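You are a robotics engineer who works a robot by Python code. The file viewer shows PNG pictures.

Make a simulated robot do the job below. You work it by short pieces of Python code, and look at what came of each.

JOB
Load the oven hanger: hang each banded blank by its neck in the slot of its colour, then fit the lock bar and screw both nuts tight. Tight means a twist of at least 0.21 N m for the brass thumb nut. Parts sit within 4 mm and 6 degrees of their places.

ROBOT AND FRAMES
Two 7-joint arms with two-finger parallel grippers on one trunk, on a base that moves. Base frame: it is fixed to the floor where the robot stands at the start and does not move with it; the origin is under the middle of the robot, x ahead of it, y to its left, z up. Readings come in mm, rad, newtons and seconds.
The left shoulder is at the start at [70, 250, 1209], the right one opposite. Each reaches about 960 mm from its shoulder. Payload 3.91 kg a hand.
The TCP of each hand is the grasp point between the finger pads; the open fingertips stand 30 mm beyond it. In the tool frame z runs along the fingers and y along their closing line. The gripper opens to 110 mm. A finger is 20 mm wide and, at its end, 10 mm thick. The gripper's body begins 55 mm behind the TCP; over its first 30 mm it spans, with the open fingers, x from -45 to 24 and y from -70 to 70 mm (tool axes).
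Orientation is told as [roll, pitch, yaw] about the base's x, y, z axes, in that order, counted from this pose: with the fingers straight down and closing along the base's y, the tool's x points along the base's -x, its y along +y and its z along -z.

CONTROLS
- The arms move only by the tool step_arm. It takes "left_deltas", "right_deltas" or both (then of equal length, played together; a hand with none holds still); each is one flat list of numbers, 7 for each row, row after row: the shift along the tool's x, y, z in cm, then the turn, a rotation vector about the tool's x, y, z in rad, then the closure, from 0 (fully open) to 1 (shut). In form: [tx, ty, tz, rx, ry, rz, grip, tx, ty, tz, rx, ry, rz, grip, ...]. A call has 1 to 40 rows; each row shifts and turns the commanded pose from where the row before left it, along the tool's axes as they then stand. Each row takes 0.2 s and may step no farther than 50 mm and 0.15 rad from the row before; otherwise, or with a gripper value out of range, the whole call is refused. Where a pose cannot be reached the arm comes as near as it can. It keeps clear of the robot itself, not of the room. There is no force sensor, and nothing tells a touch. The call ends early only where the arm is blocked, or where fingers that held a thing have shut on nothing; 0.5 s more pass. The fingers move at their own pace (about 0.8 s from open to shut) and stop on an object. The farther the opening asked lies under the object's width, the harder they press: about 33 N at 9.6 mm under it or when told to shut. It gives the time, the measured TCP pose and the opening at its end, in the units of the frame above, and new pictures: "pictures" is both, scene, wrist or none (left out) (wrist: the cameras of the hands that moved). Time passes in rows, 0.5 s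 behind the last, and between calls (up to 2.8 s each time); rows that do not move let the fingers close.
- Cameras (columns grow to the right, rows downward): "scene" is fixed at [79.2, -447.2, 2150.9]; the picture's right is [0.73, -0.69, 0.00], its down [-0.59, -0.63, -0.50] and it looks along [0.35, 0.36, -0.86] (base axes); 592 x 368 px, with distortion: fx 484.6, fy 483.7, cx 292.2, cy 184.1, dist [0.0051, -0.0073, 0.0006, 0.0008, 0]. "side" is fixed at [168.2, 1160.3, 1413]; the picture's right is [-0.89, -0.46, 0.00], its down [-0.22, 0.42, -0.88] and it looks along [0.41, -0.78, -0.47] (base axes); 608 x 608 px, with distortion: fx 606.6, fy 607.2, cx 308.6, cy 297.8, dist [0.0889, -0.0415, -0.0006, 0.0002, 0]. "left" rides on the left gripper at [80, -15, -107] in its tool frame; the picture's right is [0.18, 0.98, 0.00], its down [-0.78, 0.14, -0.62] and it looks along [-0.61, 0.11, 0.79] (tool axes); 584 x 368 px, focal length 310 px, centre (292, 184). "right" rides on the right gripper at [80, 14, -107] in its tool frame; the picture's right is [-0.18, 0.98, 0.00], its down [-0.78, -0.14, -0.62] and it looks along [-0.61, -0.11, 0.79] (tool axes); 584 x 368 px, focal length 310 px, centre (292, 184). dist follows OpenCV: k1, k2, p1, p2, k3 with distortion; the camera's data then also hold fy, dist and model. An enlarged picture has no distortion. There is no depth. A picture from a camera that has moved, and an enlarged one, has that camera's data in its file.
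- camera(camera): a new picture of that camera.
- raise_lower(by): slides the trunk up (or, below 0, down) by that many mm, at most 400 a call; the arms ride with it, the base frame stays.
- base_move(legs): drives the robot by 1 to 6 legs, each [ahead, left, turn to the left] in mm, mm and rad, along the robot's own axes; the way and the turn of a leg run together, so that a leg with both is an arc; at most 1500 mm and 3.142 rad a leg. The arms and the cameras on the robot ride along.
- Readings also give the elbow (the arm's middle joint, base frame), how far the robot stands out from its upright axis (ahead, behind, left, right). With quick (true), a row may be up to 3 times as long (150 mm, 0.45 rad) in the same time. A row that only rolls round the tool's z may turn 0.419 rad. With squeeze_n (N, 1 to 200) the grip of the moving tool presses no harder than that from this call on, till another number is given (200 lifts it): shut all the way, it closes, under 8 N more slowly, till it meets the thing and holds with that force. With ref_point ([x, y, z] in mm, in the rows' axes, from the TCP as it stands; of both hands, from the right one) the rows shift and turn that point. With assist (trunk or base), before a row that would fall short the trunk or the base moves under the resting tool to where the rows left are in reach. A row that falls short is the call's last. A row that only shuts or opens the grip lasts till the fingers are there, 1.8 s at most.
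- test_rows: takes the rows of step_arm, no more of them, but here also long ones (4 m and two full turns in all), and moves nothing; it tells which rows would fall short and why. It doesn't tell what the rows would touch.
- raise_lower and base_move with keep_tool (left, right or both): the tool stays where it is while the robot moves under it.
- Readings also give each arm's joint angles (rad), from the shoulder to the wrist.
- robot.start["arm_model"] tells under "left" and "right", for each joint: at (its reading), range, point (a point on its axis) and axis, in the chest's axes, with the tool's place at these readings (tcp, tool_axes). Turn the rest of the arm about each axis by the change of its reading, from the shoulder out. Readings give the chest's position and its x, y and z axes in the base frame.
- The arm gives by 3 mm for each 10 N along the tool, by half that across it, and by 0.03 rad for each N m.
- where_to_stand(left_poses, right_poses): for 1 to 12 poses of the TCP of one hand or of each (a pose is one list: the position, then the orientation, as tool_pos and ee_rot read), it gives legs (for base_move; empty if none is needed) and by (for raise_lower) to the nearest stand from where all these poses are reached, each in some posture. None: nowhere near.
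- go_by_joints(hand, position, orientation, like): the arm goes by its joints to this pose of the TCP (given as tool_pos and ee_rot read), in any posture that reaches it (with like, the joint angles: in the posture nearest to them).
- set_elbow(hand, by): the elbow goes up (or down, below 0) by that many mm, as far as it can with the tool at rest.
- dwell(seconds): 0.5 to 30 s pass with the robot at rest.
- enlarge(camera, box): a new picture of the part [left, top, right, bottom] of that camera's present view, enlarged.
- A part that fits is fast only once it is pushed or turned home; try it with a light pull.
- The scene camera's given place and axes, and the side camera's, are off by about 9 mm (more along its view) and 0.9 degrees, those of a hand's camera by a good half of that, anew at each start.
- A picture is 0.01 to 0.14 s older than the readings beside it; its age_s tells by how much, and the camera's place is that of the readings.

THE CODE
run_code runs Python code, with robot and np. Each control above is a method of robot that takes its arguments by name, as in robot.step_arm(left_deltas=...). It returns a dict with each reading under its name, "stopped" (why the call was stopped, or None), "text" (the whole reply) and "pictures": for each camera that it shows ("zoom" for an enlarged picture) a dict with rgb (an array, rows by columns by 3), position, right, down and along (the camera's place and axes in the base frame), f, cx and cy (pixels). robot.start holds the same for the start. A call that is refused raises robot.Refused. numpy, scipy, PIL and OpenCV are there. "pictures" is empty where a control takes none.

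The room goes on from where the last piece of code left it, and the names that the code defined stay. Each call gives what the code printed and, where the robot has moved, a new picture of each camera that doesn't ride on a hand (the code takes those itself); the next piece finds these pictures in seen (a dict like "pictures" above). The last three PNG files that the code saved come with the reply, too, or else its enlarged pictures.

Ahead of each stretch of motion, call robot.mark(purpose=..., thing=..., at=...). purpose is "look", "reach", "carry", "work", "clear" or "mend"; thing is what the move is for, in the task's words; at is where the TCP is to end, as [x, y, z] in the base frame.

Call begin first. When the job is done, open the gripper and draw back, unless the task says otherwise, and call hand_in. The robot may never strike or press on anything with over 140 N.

Request:
begin()

```text
The code runs in /workdir/runs/start0.
time_s: 0.0
left_tool_pos: [481.7, 139.6, 1186.0]
left_ee_rot: [0.0, 0.001, 0.001]
left_finger_gap: 110.0
left_joint angles: [1.655, 0.648, -1.194, 1.99, -1.326, 1.929, -1.742]
left_elbow: [399.9, 474.8, 1244.6]
right_tool_pos: [516.4, -322.2, 1225.9]
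right_ee_rot: [0.0, 0.0, 0.0]
right_finger_gap: 109.9
right_joint angles: [1.744, 1.0, -1.222, 1.859, -1.325, 2.011, -2.213]
right_elbow: [297.5, -579.3, 1254.8]
trunk travel left (down, up): [-644.0, 296.0]
robot x, y, heading: [-2.2, -0.6, -0.003]
stands out: [573.0, 290.0, 555.0, 658.0]
chest position: [4.4, -1.2, 1209.1]
chest axes: [[1.0, 0.0, -0.0038], [0.0, 1.0, 0.0006], [0.0038, -0.0006, 1.0]]
at 0 s; pictures: scene, side
```

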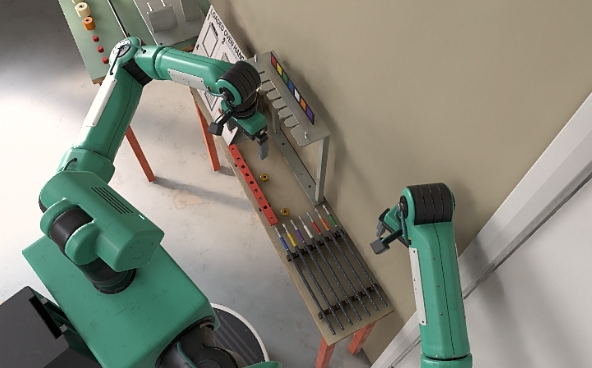

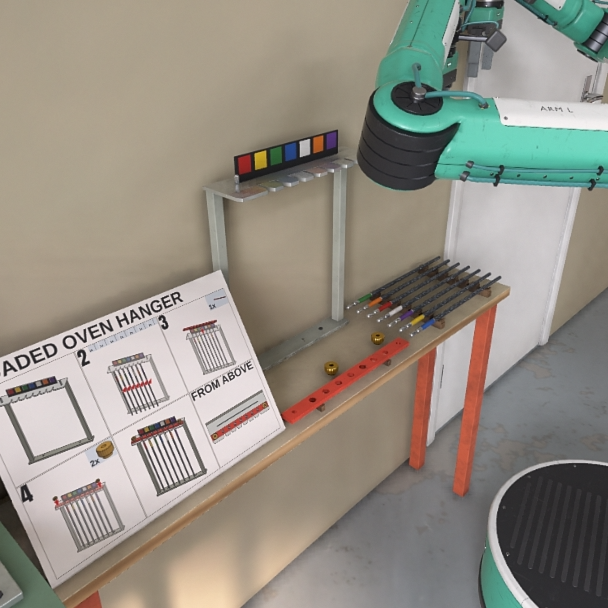

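```python
from PIL import Image
import cv2, json
print(robot.start.keys())
print(robot.start['text'])
print(robot.start['arm_model'])
def save(p,name,scale=1):
    im=Image.fromarray(p['rgb'])
    if scale!=1: im=im.resize((int(im.width*scale),int(im.height*scale)),Image.LANCZOS)
    im.save(name)
def info(p): return {k:v for k,v in p.items() if k!='rgb'}
for k,p in robot.start['pictures'].items(): print(k,info(p))
r=robot.enlarge(camera='side',box=[0,260,300,590]); save(r['pictures']['zoom'],'a.png'); print(info(r['pictures']['zoom']), r['pictures']['zoom']['rgb'].shape)
r=robot.enlarge(camera='side',box=[190,110,370,230]); save(r['pictures']['zoom'],'b.png')
r=robot.enlarge(camera='scene',box=[260,190,400,350]); save(r['pictures']['zoom'],'c.png')
```

```text
dict_keys(['stopped', 'text', 'time_s', 'left_tool_pos', 'left_ee_rot', 'left_finger_gap', 'left_joint angles', 'left_elbow', 'right_tool_pos', 'right_ee_rot', 'right_finger_gap', 'right_joint angles', 'right_elbow', 'trunk travel left (down, up)', 'robot x, y, heading', 'stands out', 'chest position', 'chest axes', 'pictures', 'arm_model'])
time_s: 0.0
left_tool_pos: [481.7, 139.6, 1186.0]
left_ee_rot: [0.0, 0.001, 0.001]
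left_finger_gap: 110.0
left_joint angles: [1.655, 0.648, -1.194, 1.99, -1.326, 1.929, -1.742]
left_elbow: [399.9, 474.8, 1244.6]
right_tool_pos: [516.4, -322.2, 1225.9]
right_ee_rot: [0.0, 0.0, 0.0]
right_finger_gap: 109.9
right_joint angles: [1.744, 1.0, -1.222, 1.859, -1.325, 2.011, -2.213]
right_elbow: [297.5, -579.3, 1254.8]
trunk travel left (down, up): [-644.0, 296.0]
robot x, y, heading: [-2.2, -0.6, -0.003]
stands out: [573.0, 290.0, 555.0, 658.0]
chest position: [4.4, -1.2, 1209.1]
chest axes: [[1.0, 0.0, -0.0038], [0.0, 1.0, 0.0006], [0.0038, -0.0006, 1.0]]
{'left': {'at': [1.65405, 0.64752, -1.19398, 1.99002, -1.3268, 1.92841, -1.74184], 'range': [[-1.15192, 2.96706], [-0.40143, 2.56563], [-2.56563, 2.56563], [0.03491, 2.51327], [-2.86234, 2.86234], [-2.00713, 2.00713], [-3.00197, 3.00197]], 'point': [[65.5, 175.1, 0.5], [65.5, 250.7, 0.4], [160.8, 323.1, 8.7], [393.8, 477.2, 36.3], [431.3, 372.9, 82.6], [471.0, 140.7, 171.1], [471.4, 140.7, 116.1]], 'axis': [[0.0, -1.0, 0.0006], [-0.0869, 0.0006, 0.9962], [-0.7946, -0.6032, -0.069], [0.3019, -0.294, -0.9069], [-0.1577, 0.9227, -0.3517], [0.9853, 0.1708, 0.0062], [-0.0064, 0.0006, 1.0]], 'slides': [False, False, False, False, False, False, False], 'tcp': [472.2, 140.6, -18.9], 'tool_axes': [[-1.0, -0.0007, -0.0064], [-0.0006, 1.0, -0.0006], [0.0064, -0.0006, -1.0]]}, 'right': {'at': [1.74306, 1.00077, -1.22103, 1.85808, -1.32436, 2.01097, -2.21238], 'range': [[-1.15192, 2.96706], [-0.40143, 2.56563], [-2.56563, 2.56563], [0.03491, 2.51327], [-2.86234, 2.86234], [-2.00713, 2.00713], [-3.00197, 3.00197]], 'point': [[65.5, -173.7, 0.7], [65.5, -249.3, 0.7], [129.2, -350.3, 12.1], [292.4, -575.9, 48.2], [370.4, -503.3, 103.6], [505.9, -320.9, 211.6], [506.3, -320.9, 156.6]], 'axis': [[0.0, -1.0, 0.0006], [0.1751,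 -0.0006, -0.9845], [0.5313, -0.8418, 0.095], [-0.4485, -0.1844, 0.8745], [0.5387, 0.725, 0.4292], [-0.8011, 0.5986, -0.0056], [0.0065, -0.0007, -1.0]], 'slides': [False, False, False, False, False, False, False], 'tcp': [507.2, -321.0, 21.6], 'tool_axes': [[-1.0, 0.0, -0.0065], [0.0, 1.0, -0.0007], [0.0065, -0.0007, -1.0]]}}
scene {'position': array([  79.2, -447.2, 2150.9]), 'right': array([ 0.7258, -0.6879,  0.    ]), 'down': array([-0.595 , -0.6277, -0.5019]), 'along': array([ 0.3453,  0.3643, -0.8649]), 'f': 484.6, 'cx': 292.2, 'cy': 184.1, 'fy': 483.7, 'dist': array([ 0.0051, -0.0073,  0.0006,  0.0008,  0.    ]), 'model': 'radial', 'age_s': 0.098}
right {'position': array([ 436.4, -306.8, 1334. ]), 'right': array([1.790e-01, 9.839e-01, 5.000e-04]), 'down': array([ 0.7758, -0.1415,  0.6149]), 'along': array([ 0.605 , -0.1097, -0.7887]), 'f': 309.8, 'cx': 292.0, 'cy': 184.0, 'age_s': 0.115}
left {'position': array([ 401.1,  125. , 1293.4]), 'right': array([-1.766e-01,  9.843e-01,  5.000e-04]), 'down': array([0.7761, 0.139 , 0.615 ]), 'along': array([ 0.6053,  0.109 , -0.7885]), 'f': 309.8, 'cx': 292.0, 'cy': 184.0, 'age_s': 0.103}
side {'position': array([ 168.2, 1160.3, 1413. ]), 'right': array([-0.8872, -0.4613,  0.    ]), 'down': array([-0.219 ,  0.4211, -0.8802]), 'along': array([ 0.406 , -0.7809, -0.4746]), 'f': 606.6, 'cx': 308.6, 'cy': 297.8, 'fy': 607.2, 'dist': array([ 0.0889, -0.0415, -0.0006,  0.0002,  0.    ]), 'model': 'radial', 'age_s': 0.097}
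{'position': array([ 168.2, 1160.3, 1413. ]), 'right': array([-0.8872, -0.4613,  0.    ]), 'down': array([-0.219 ,  0.4211, -0.8802]), 'along': array([ 0.406 , -0.7809, -0.4746]), 'f': 1135.7, 'cx': 575.7, 'cy': 70.5, 'age_s': 0.097} (608, 608, 3)
at 0 s; pictures: a.png, b.png, c.png
```

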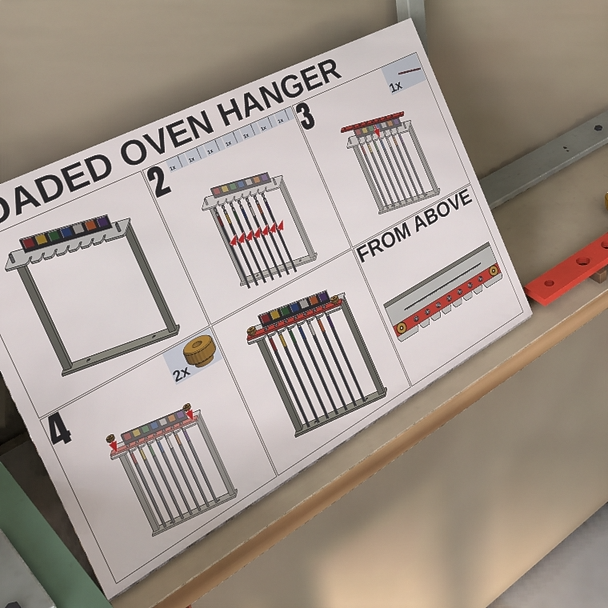

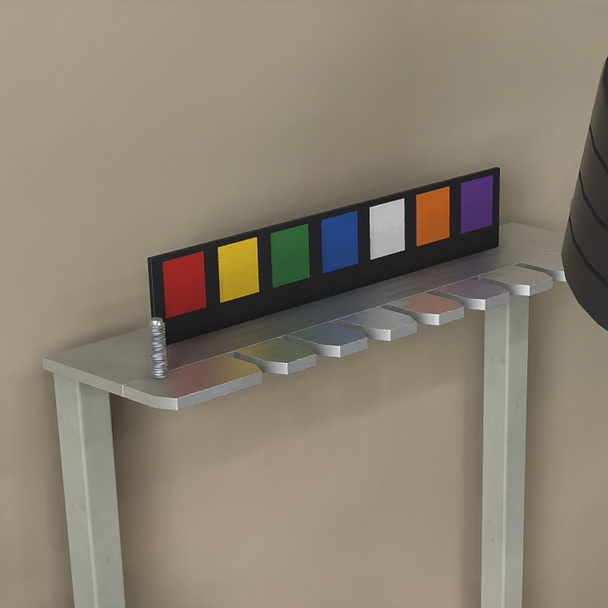

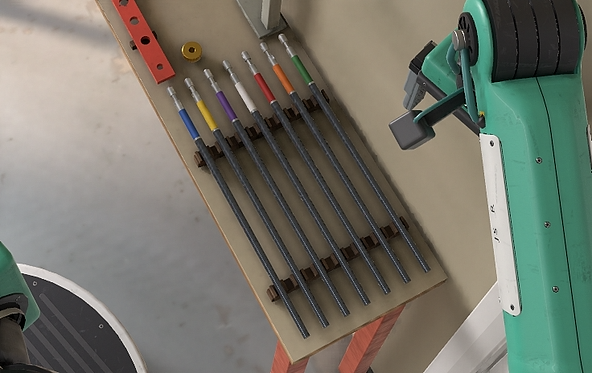

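```python
save(robot.start['pictures']['left'],'a.png',2)
save(robot.start['pictures']['right'],'b.png',2)
r=robot.enlarge(camera='scene',box=[210,40,370,240]); save(r['pictures']['zoom'],'c.png',2); print(info(r['pictures']['zoom']))
```

```text
{'position': array([  79.2, -447.2, 2150.9]), 'right': array([ 0.7258, -0.6879,  0.    ]), 'down': array([-0.595 , -0.6277, -0.5019]), 'along': array([ 0.3453,  0.3643, -0.8649]), 'f': 902.8, 'cx': 300.1, 'cy': 268.9, 'age_s': 0.098}
at 0 s; pictures: a.png, b.png, c.png
```

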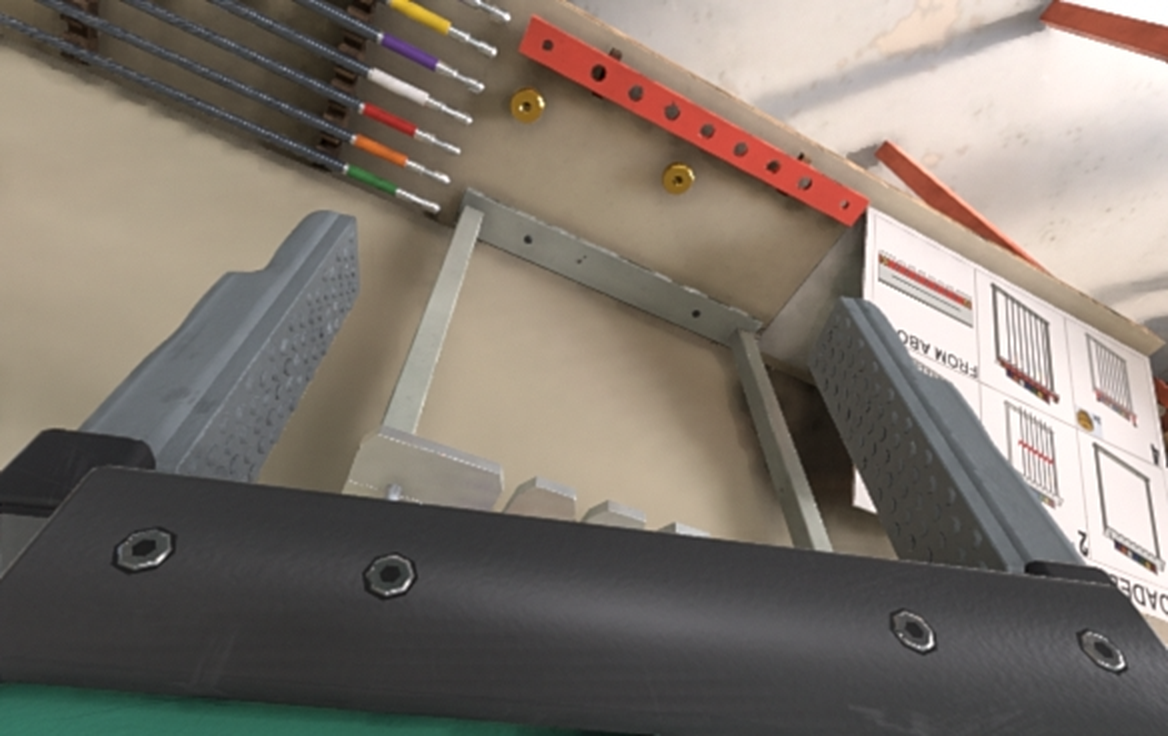

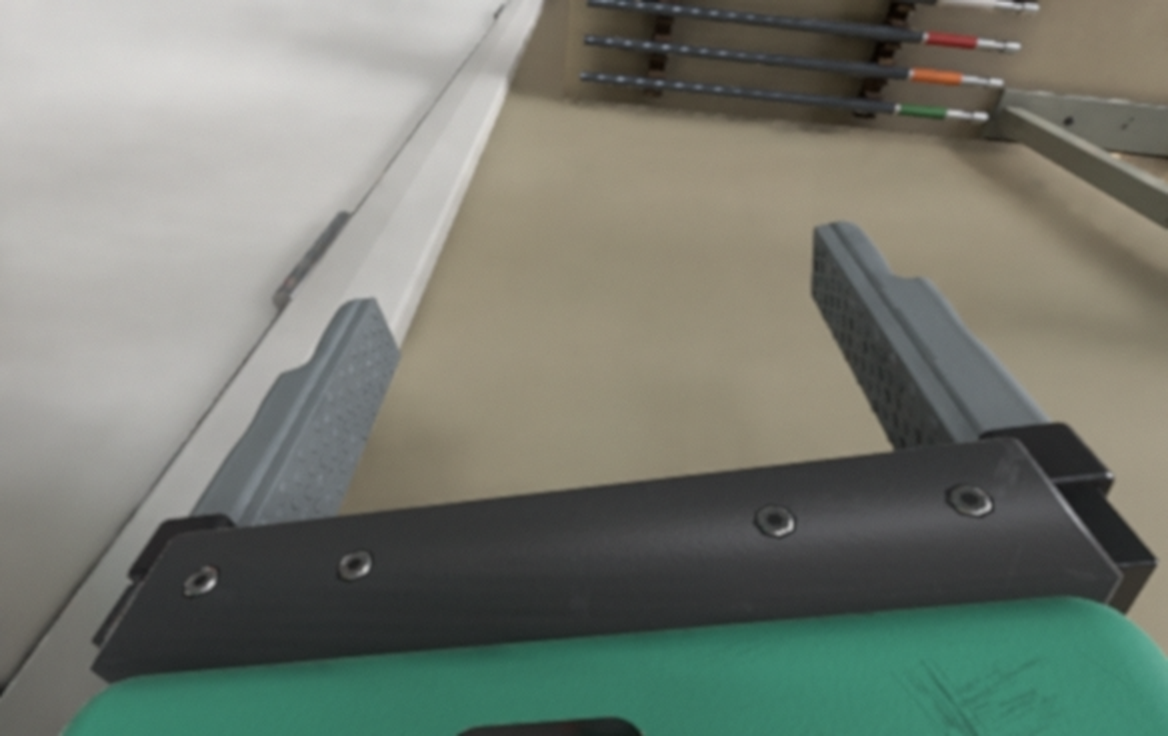

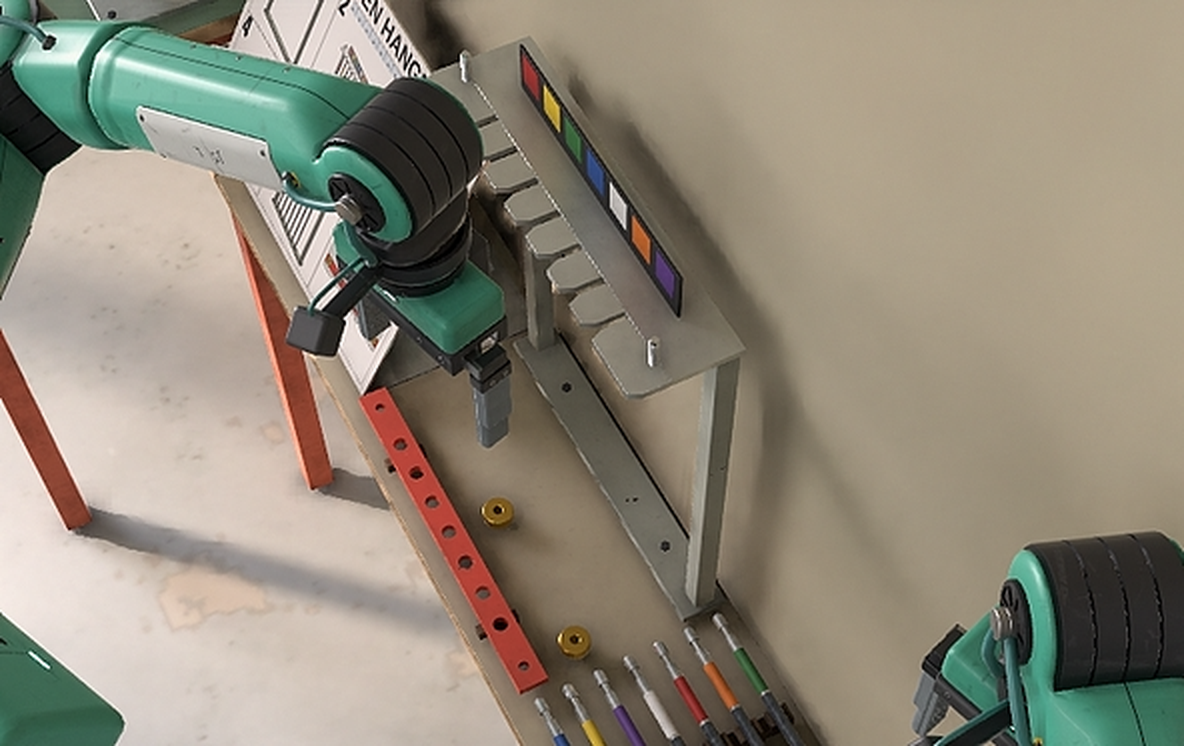

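```python
def zoom(cam,box,name=None,scale=1):
    r=robot.enlarge(camera=cam,box=box); p=r['pictures']['zoom']
    if name: save(p,name,scale)
    return p
zoom('side',[180,360,290,460],'a.png',1.5)
zoom('side',[115,400,220,505],'b.png',1.5)
zoom('side',[75,320,185,430],'c.png',1.5);
```

```text
at 0 s; pictures: a.png, b.png, c.png
```

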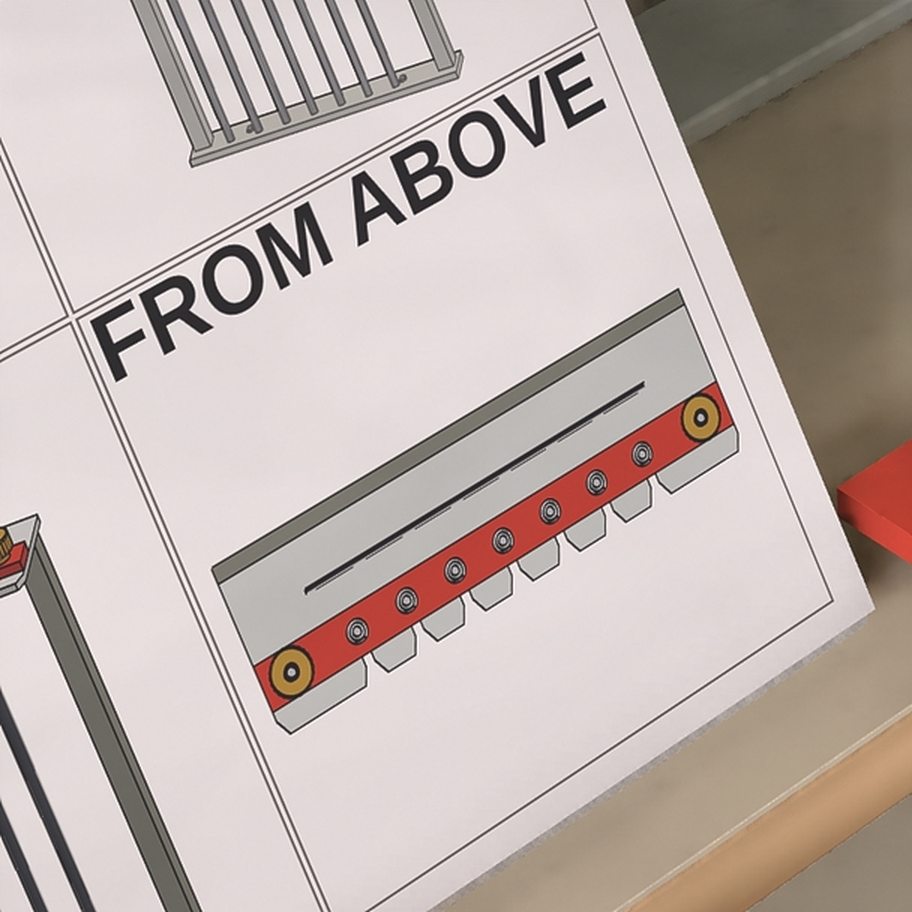

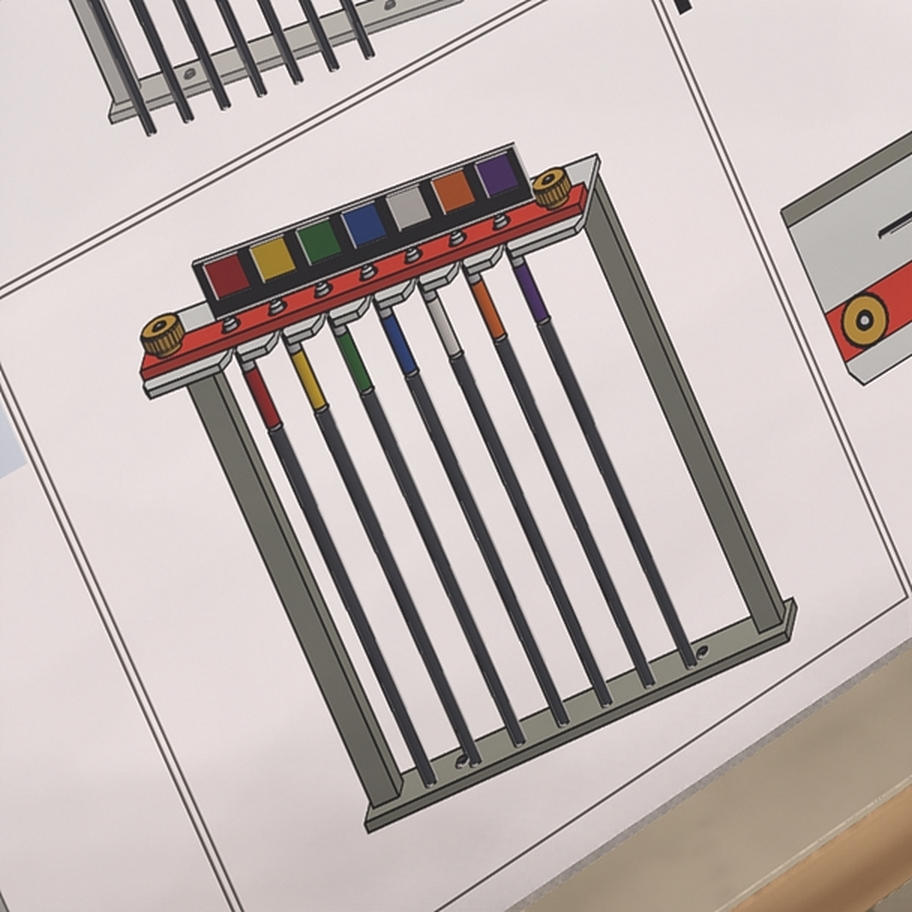

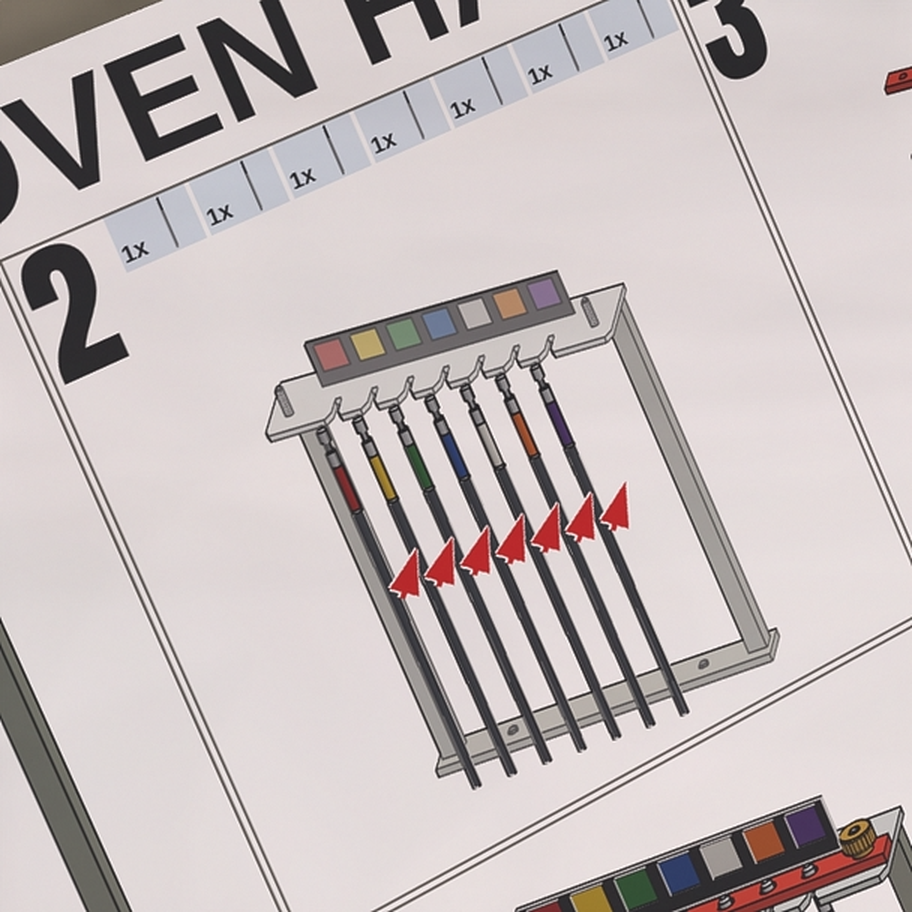

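```python
Z={}
Z['sc_heads']=zoom('scene',[260,195,350,251],'a.png',2)
Z['sd_heads']=zoom('side',[340,250,450,360],'b.png',2)
Z['l_heads']=zoom('left',[160,0,290,112],'c.png',2)
for k in Z: print(k,info(Z[k]),Z[k]['rgb'].shape)
```

```text
sc_heads {'position': array([  79.2, -447.2, 2150.9]), 'right': array([ 0.7258, -0.6879,  0.    ]), 'down': array([-0.595 , -0.6277, -0.5019]), 'along': array([ 0.3453,  0.3643, -0.8649]), 'f': 3188.4, 'cx': 211.8, 'cy': -69.8, 'age_s': 0.098} (373, 592, 3)
sd_heads {'position': array([ 168.2, 1160.3, 1413. ]), 'right': array([-0.8872, -0.4613,  0.    ]), 'down': array([-0.219 ,  0.4211, -0.8802]), 'along': array([ 0.406 , -0.7809, -0.4746]), 'f': 3358.6, 'cx': -172.6, 'cy': 264.2, 'age_s': 0.097} (608, 608, 3)
l_heads {'position': array([ 401.1,  125. , 1293.4]), 'right': array([-1.766e-01,  9.843e-01,  5.000e-04]), 'down': array([0.7761, 0.139 , 0.615 ]), 'along': array([ 0.6053,  0.109 , -0.7885]), 'f': 1018.0, 'cx': 512.1, 'cy': 604.6, 'age_s': 0.103} (368, 584, 3)
at 0 s; pictures: a.png, b.png, c.png
```

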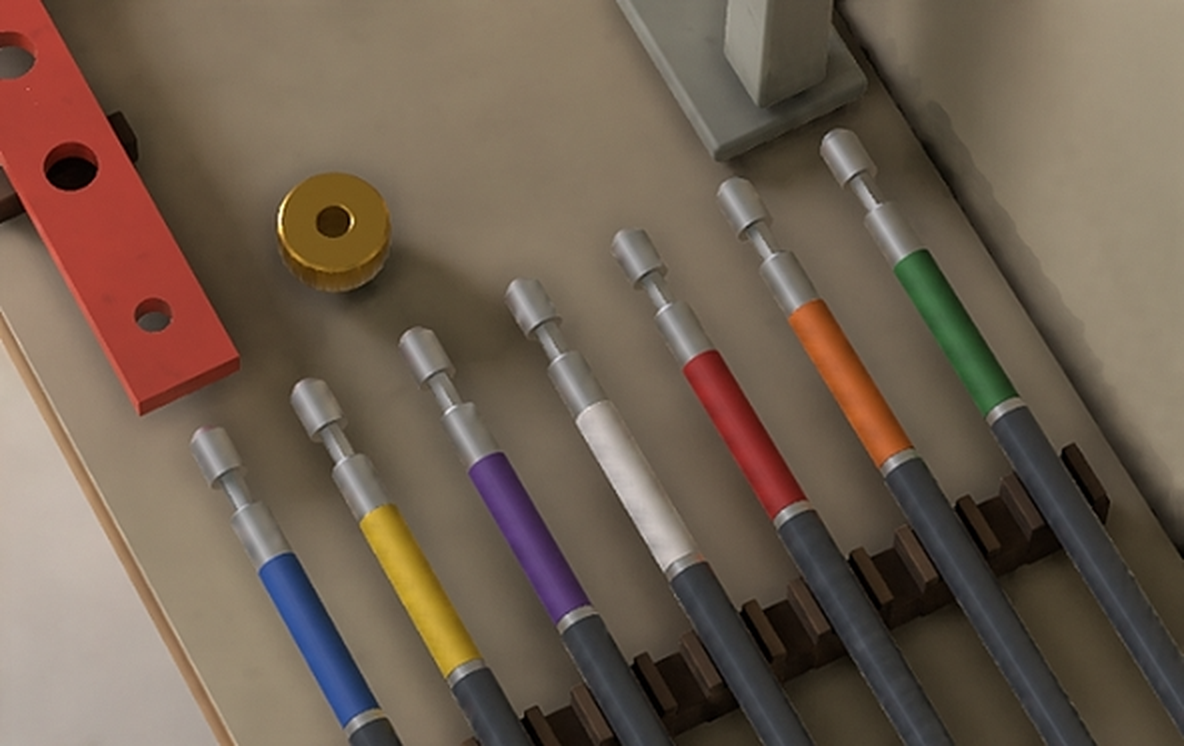

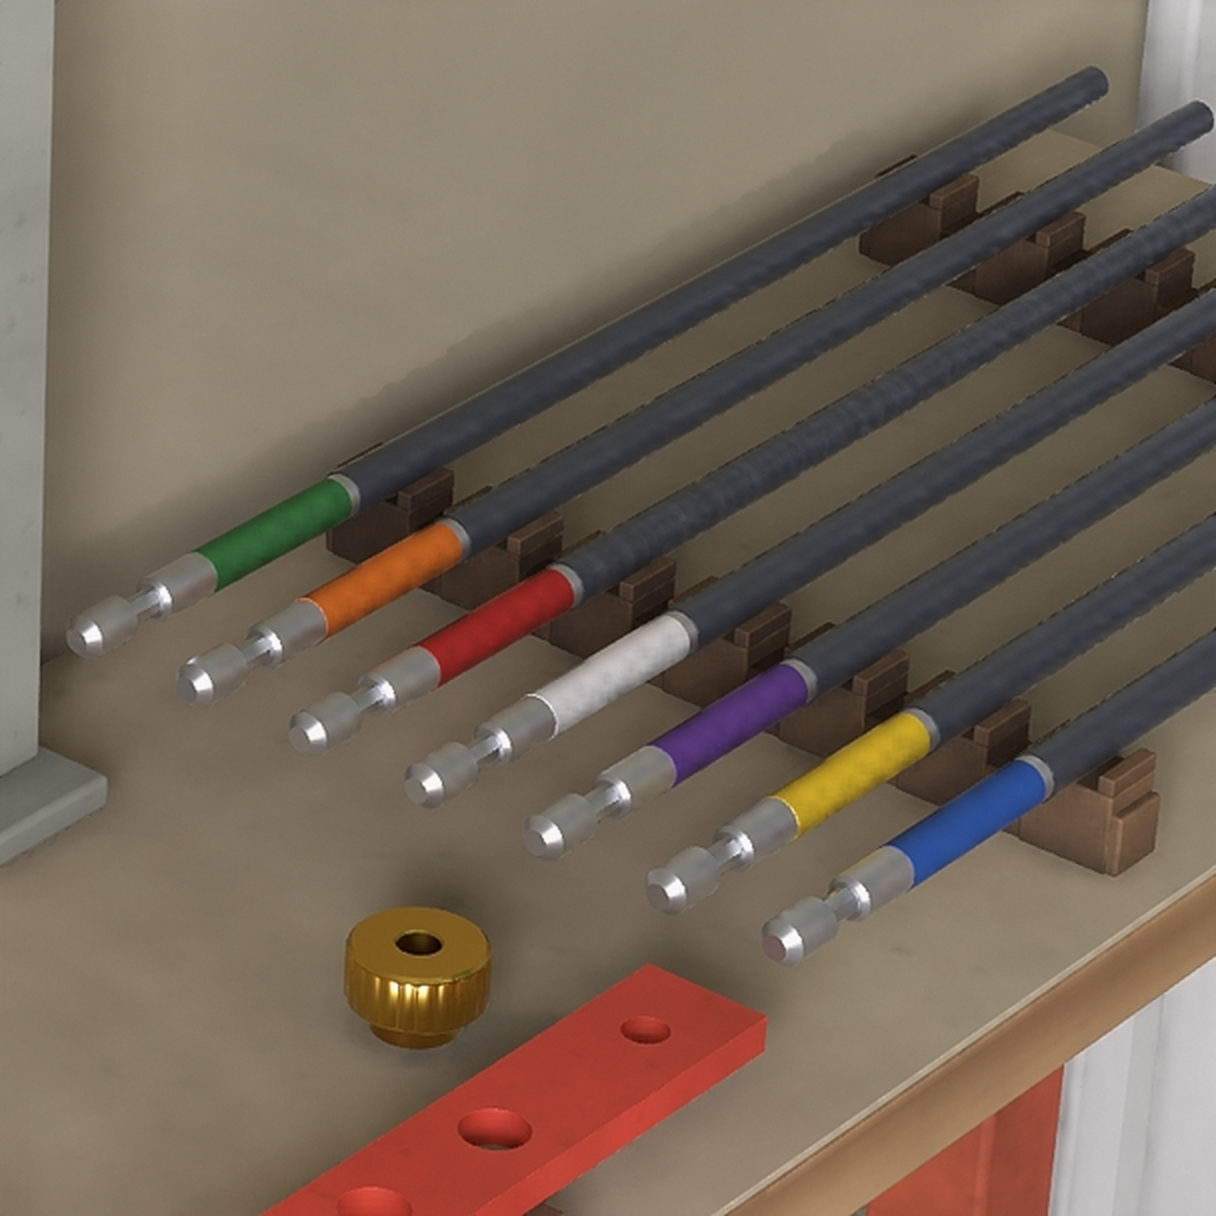

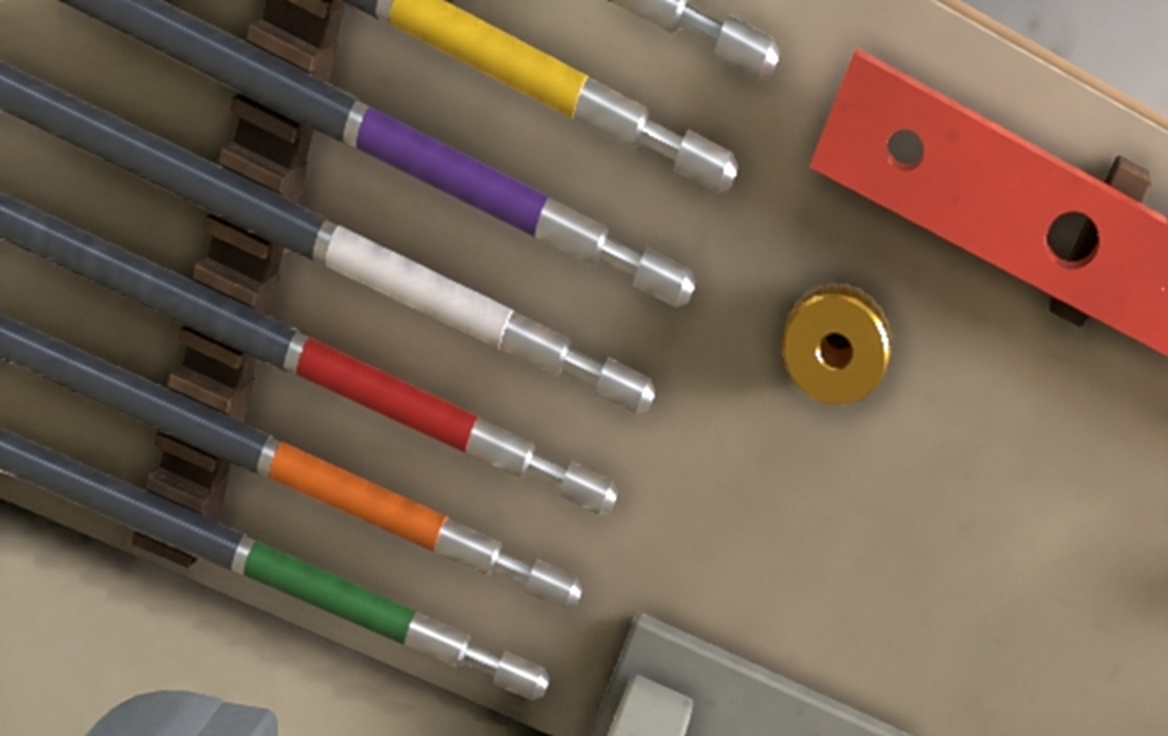

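```python
Z['sc_top']=zoom('scene',[260,95,350,151],'a.png',2)
Z['sc_top2']=zoom('scene',[235,45,325,101],'b.png',2)
Z['l_top']=zoom('left',[160,180,360,300],'c.png',2)
```

```text
at 0 s; pictures: a.png, b.png, c.png
```

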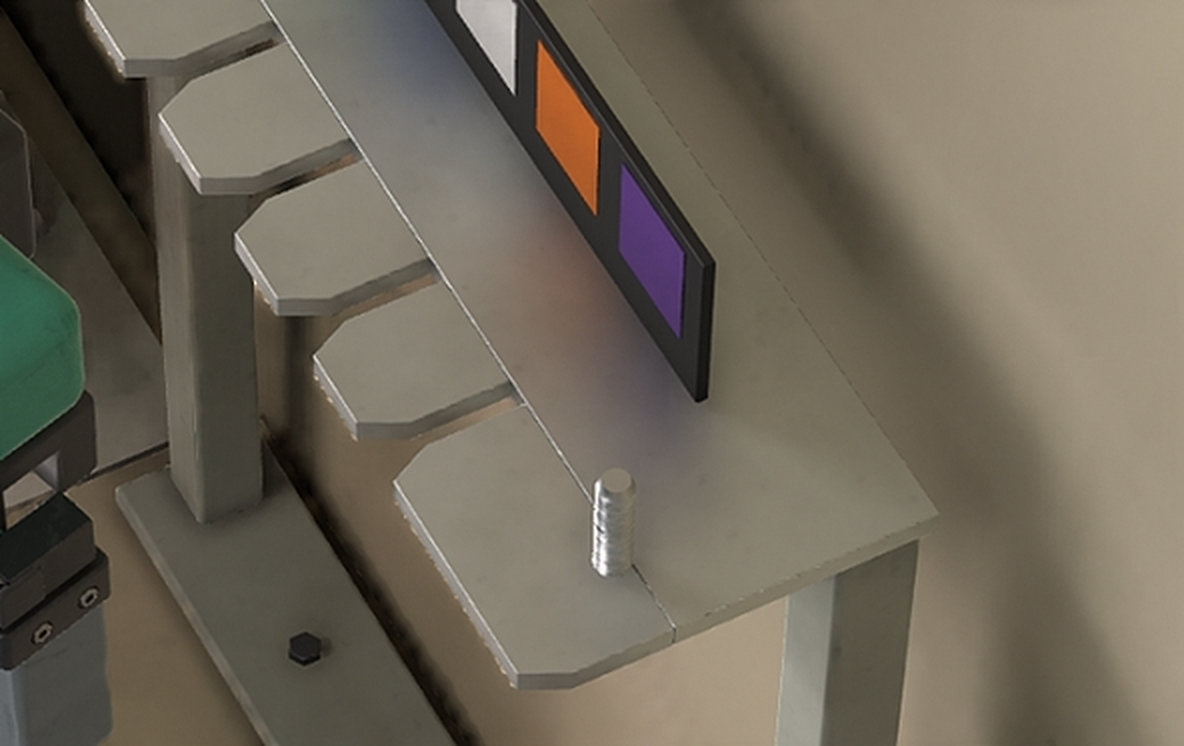

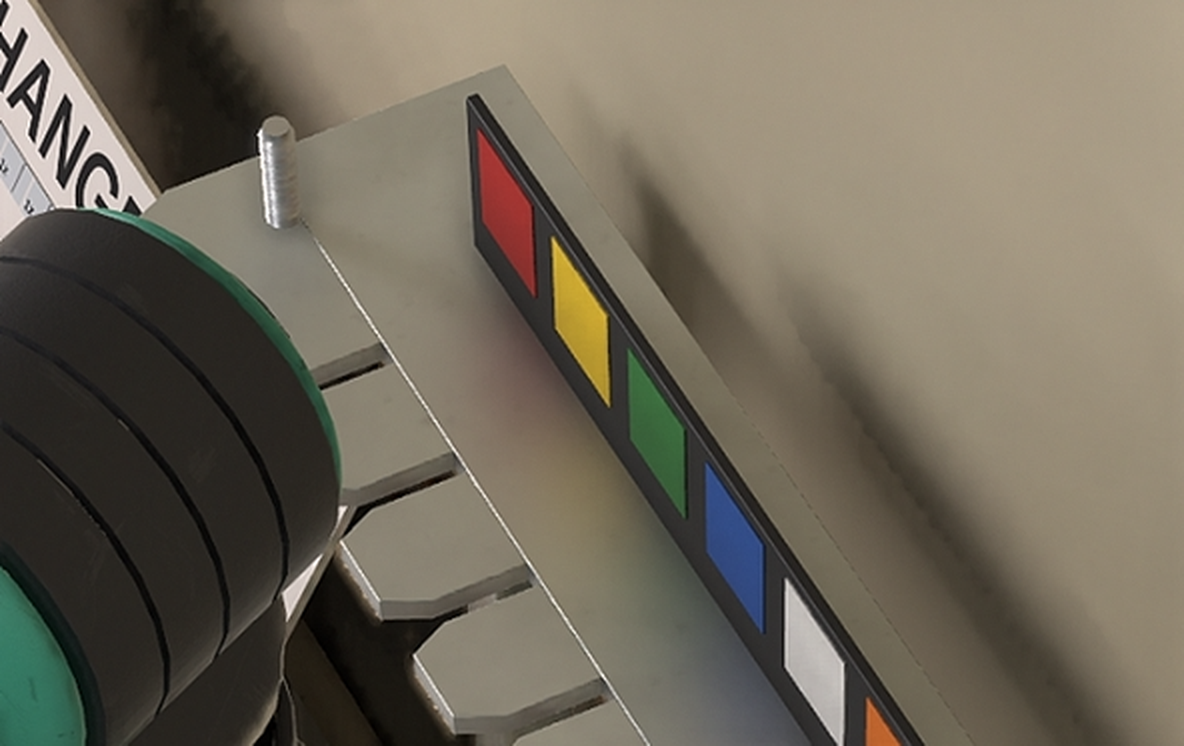

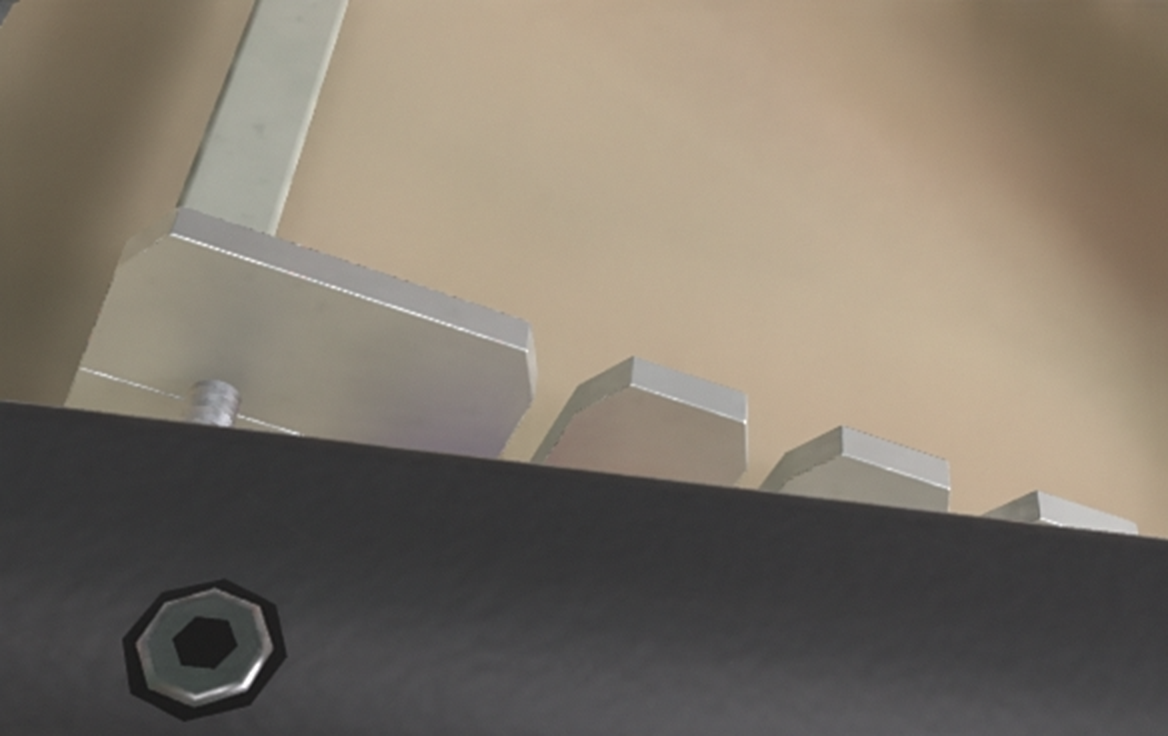

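```python
Z['sd_top']=zoom('side',[195,125,295,225],'a.png',2)
Z['sd_top2']=zoom('side',[265,110,365,210],'b.png',2)
Z['sd_bar']=zoom('side',[265,295,415,445],'c.png',2)
```

```text
at 0 s; pictures: a.png, b.png, c.png
```

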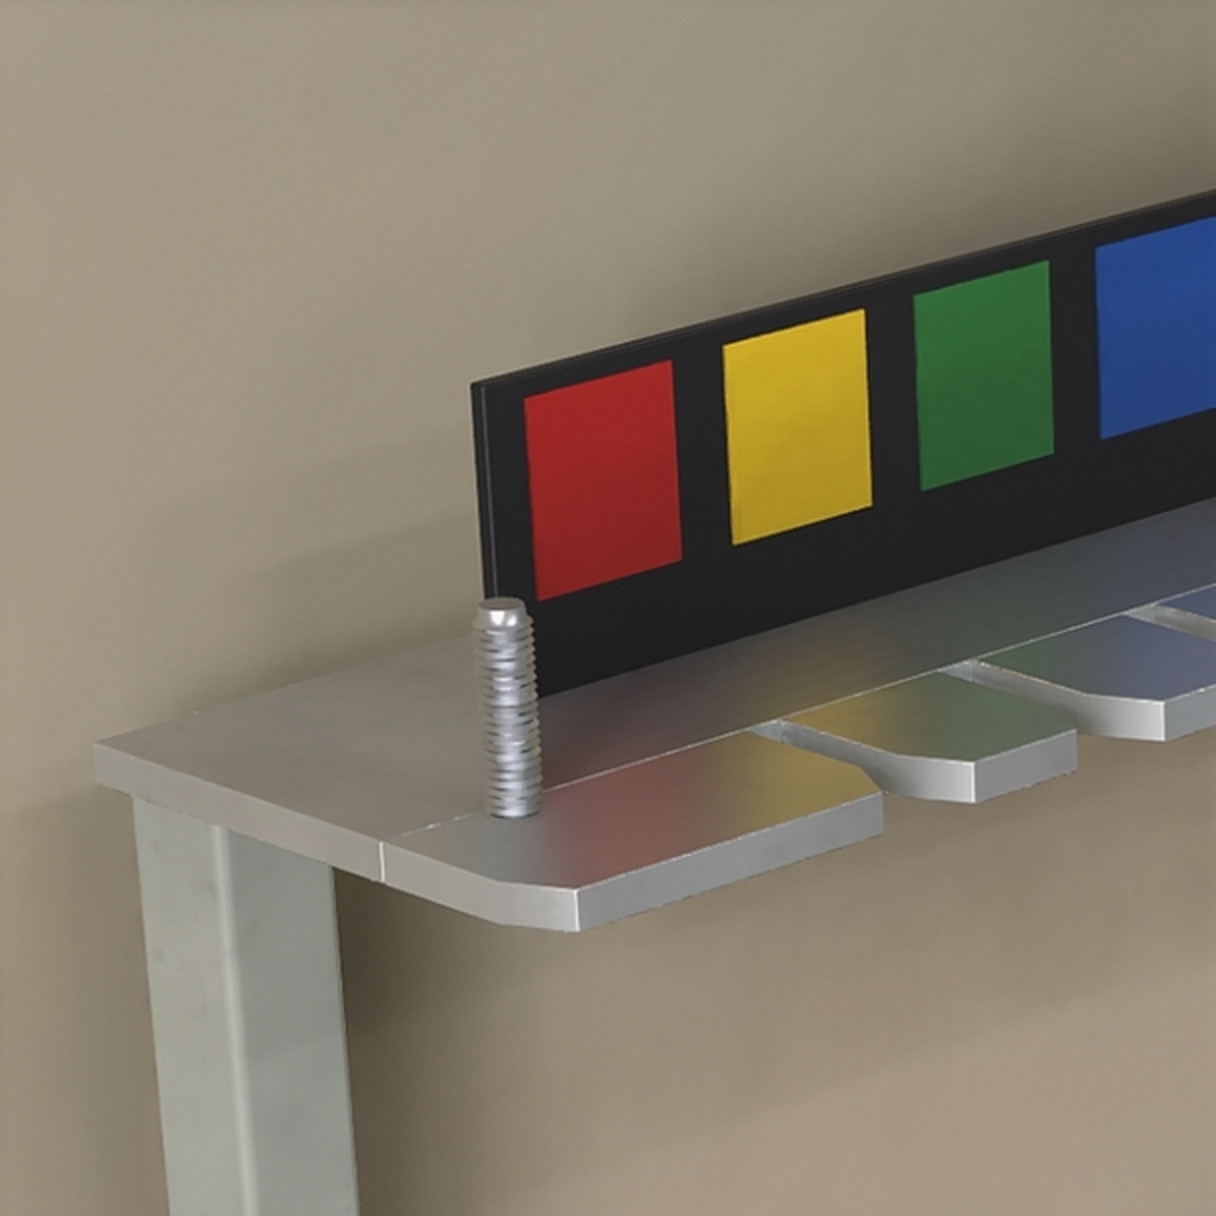

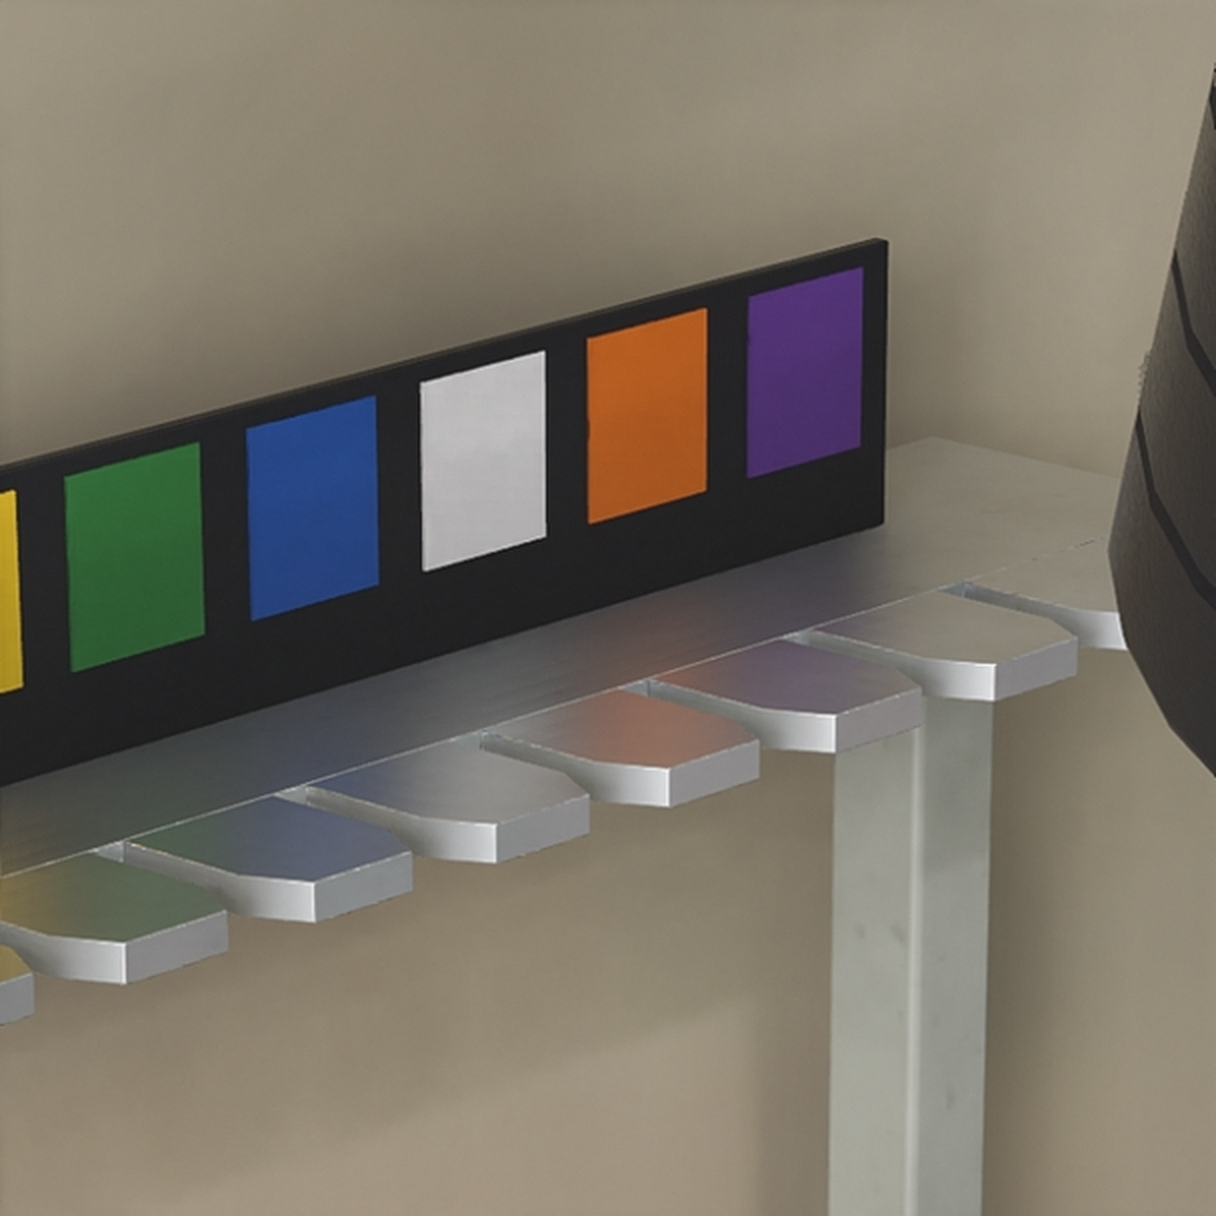

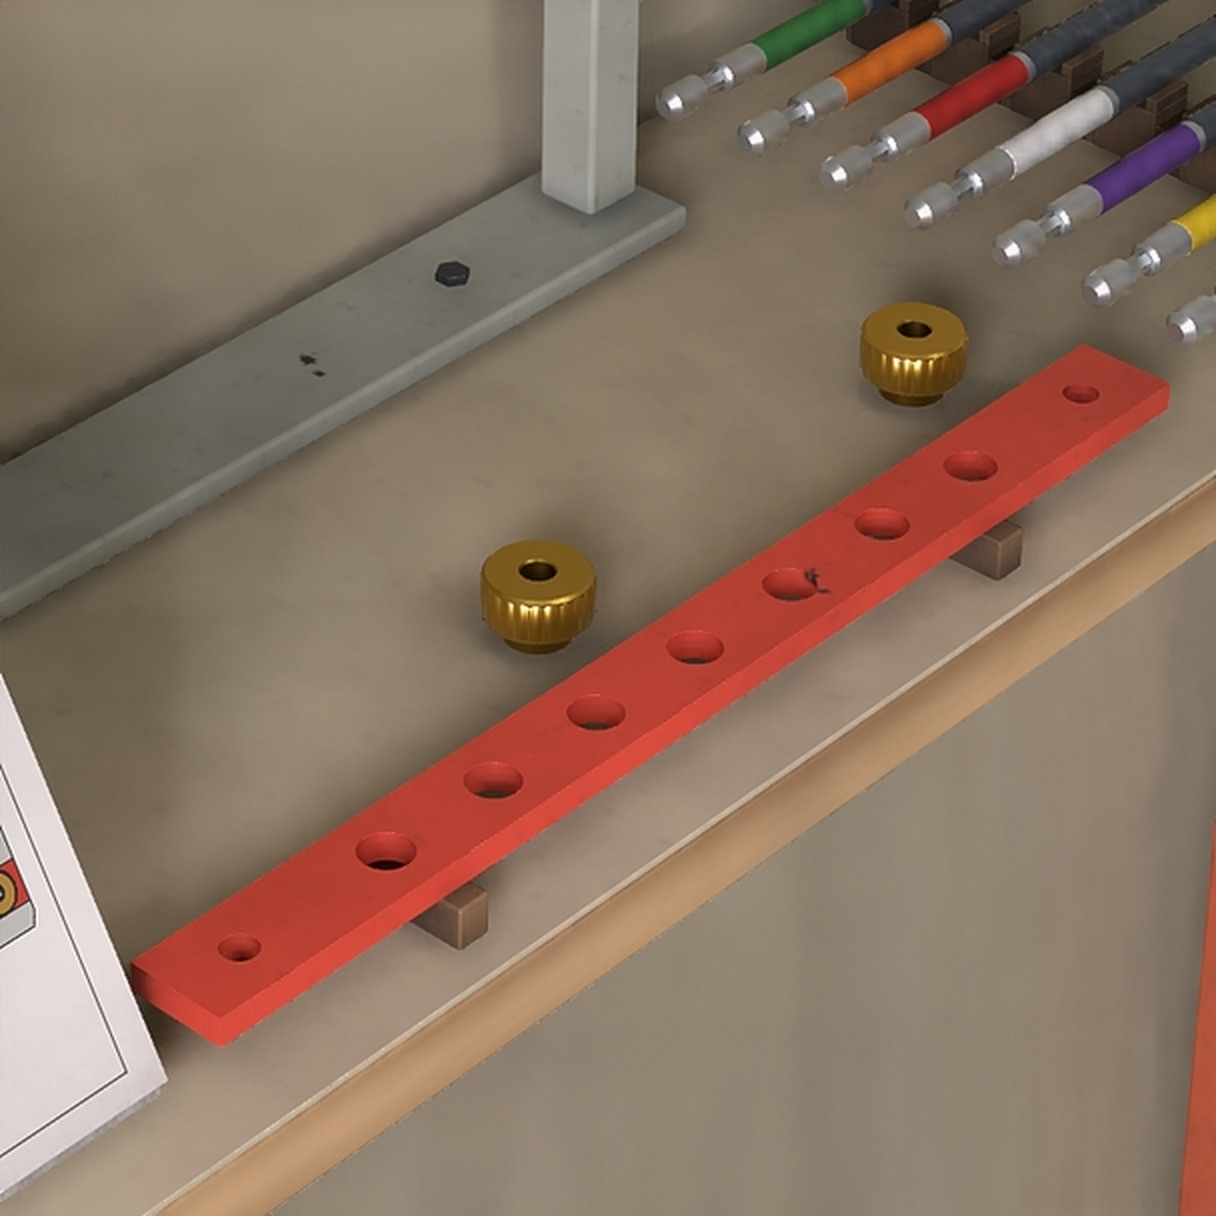

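```python
Z['sc_bar']=zoom('scene',[210,135,330,210],'a.png',2)
Z['l_bar']=zoom('left',[240,40,450,175],'b.png',2)
Z['r_rods']=zoom('right',[420,0,584,103],'c.png',2)
```

```text
at 0 s; pictures: a.png, b.png, c.png
```

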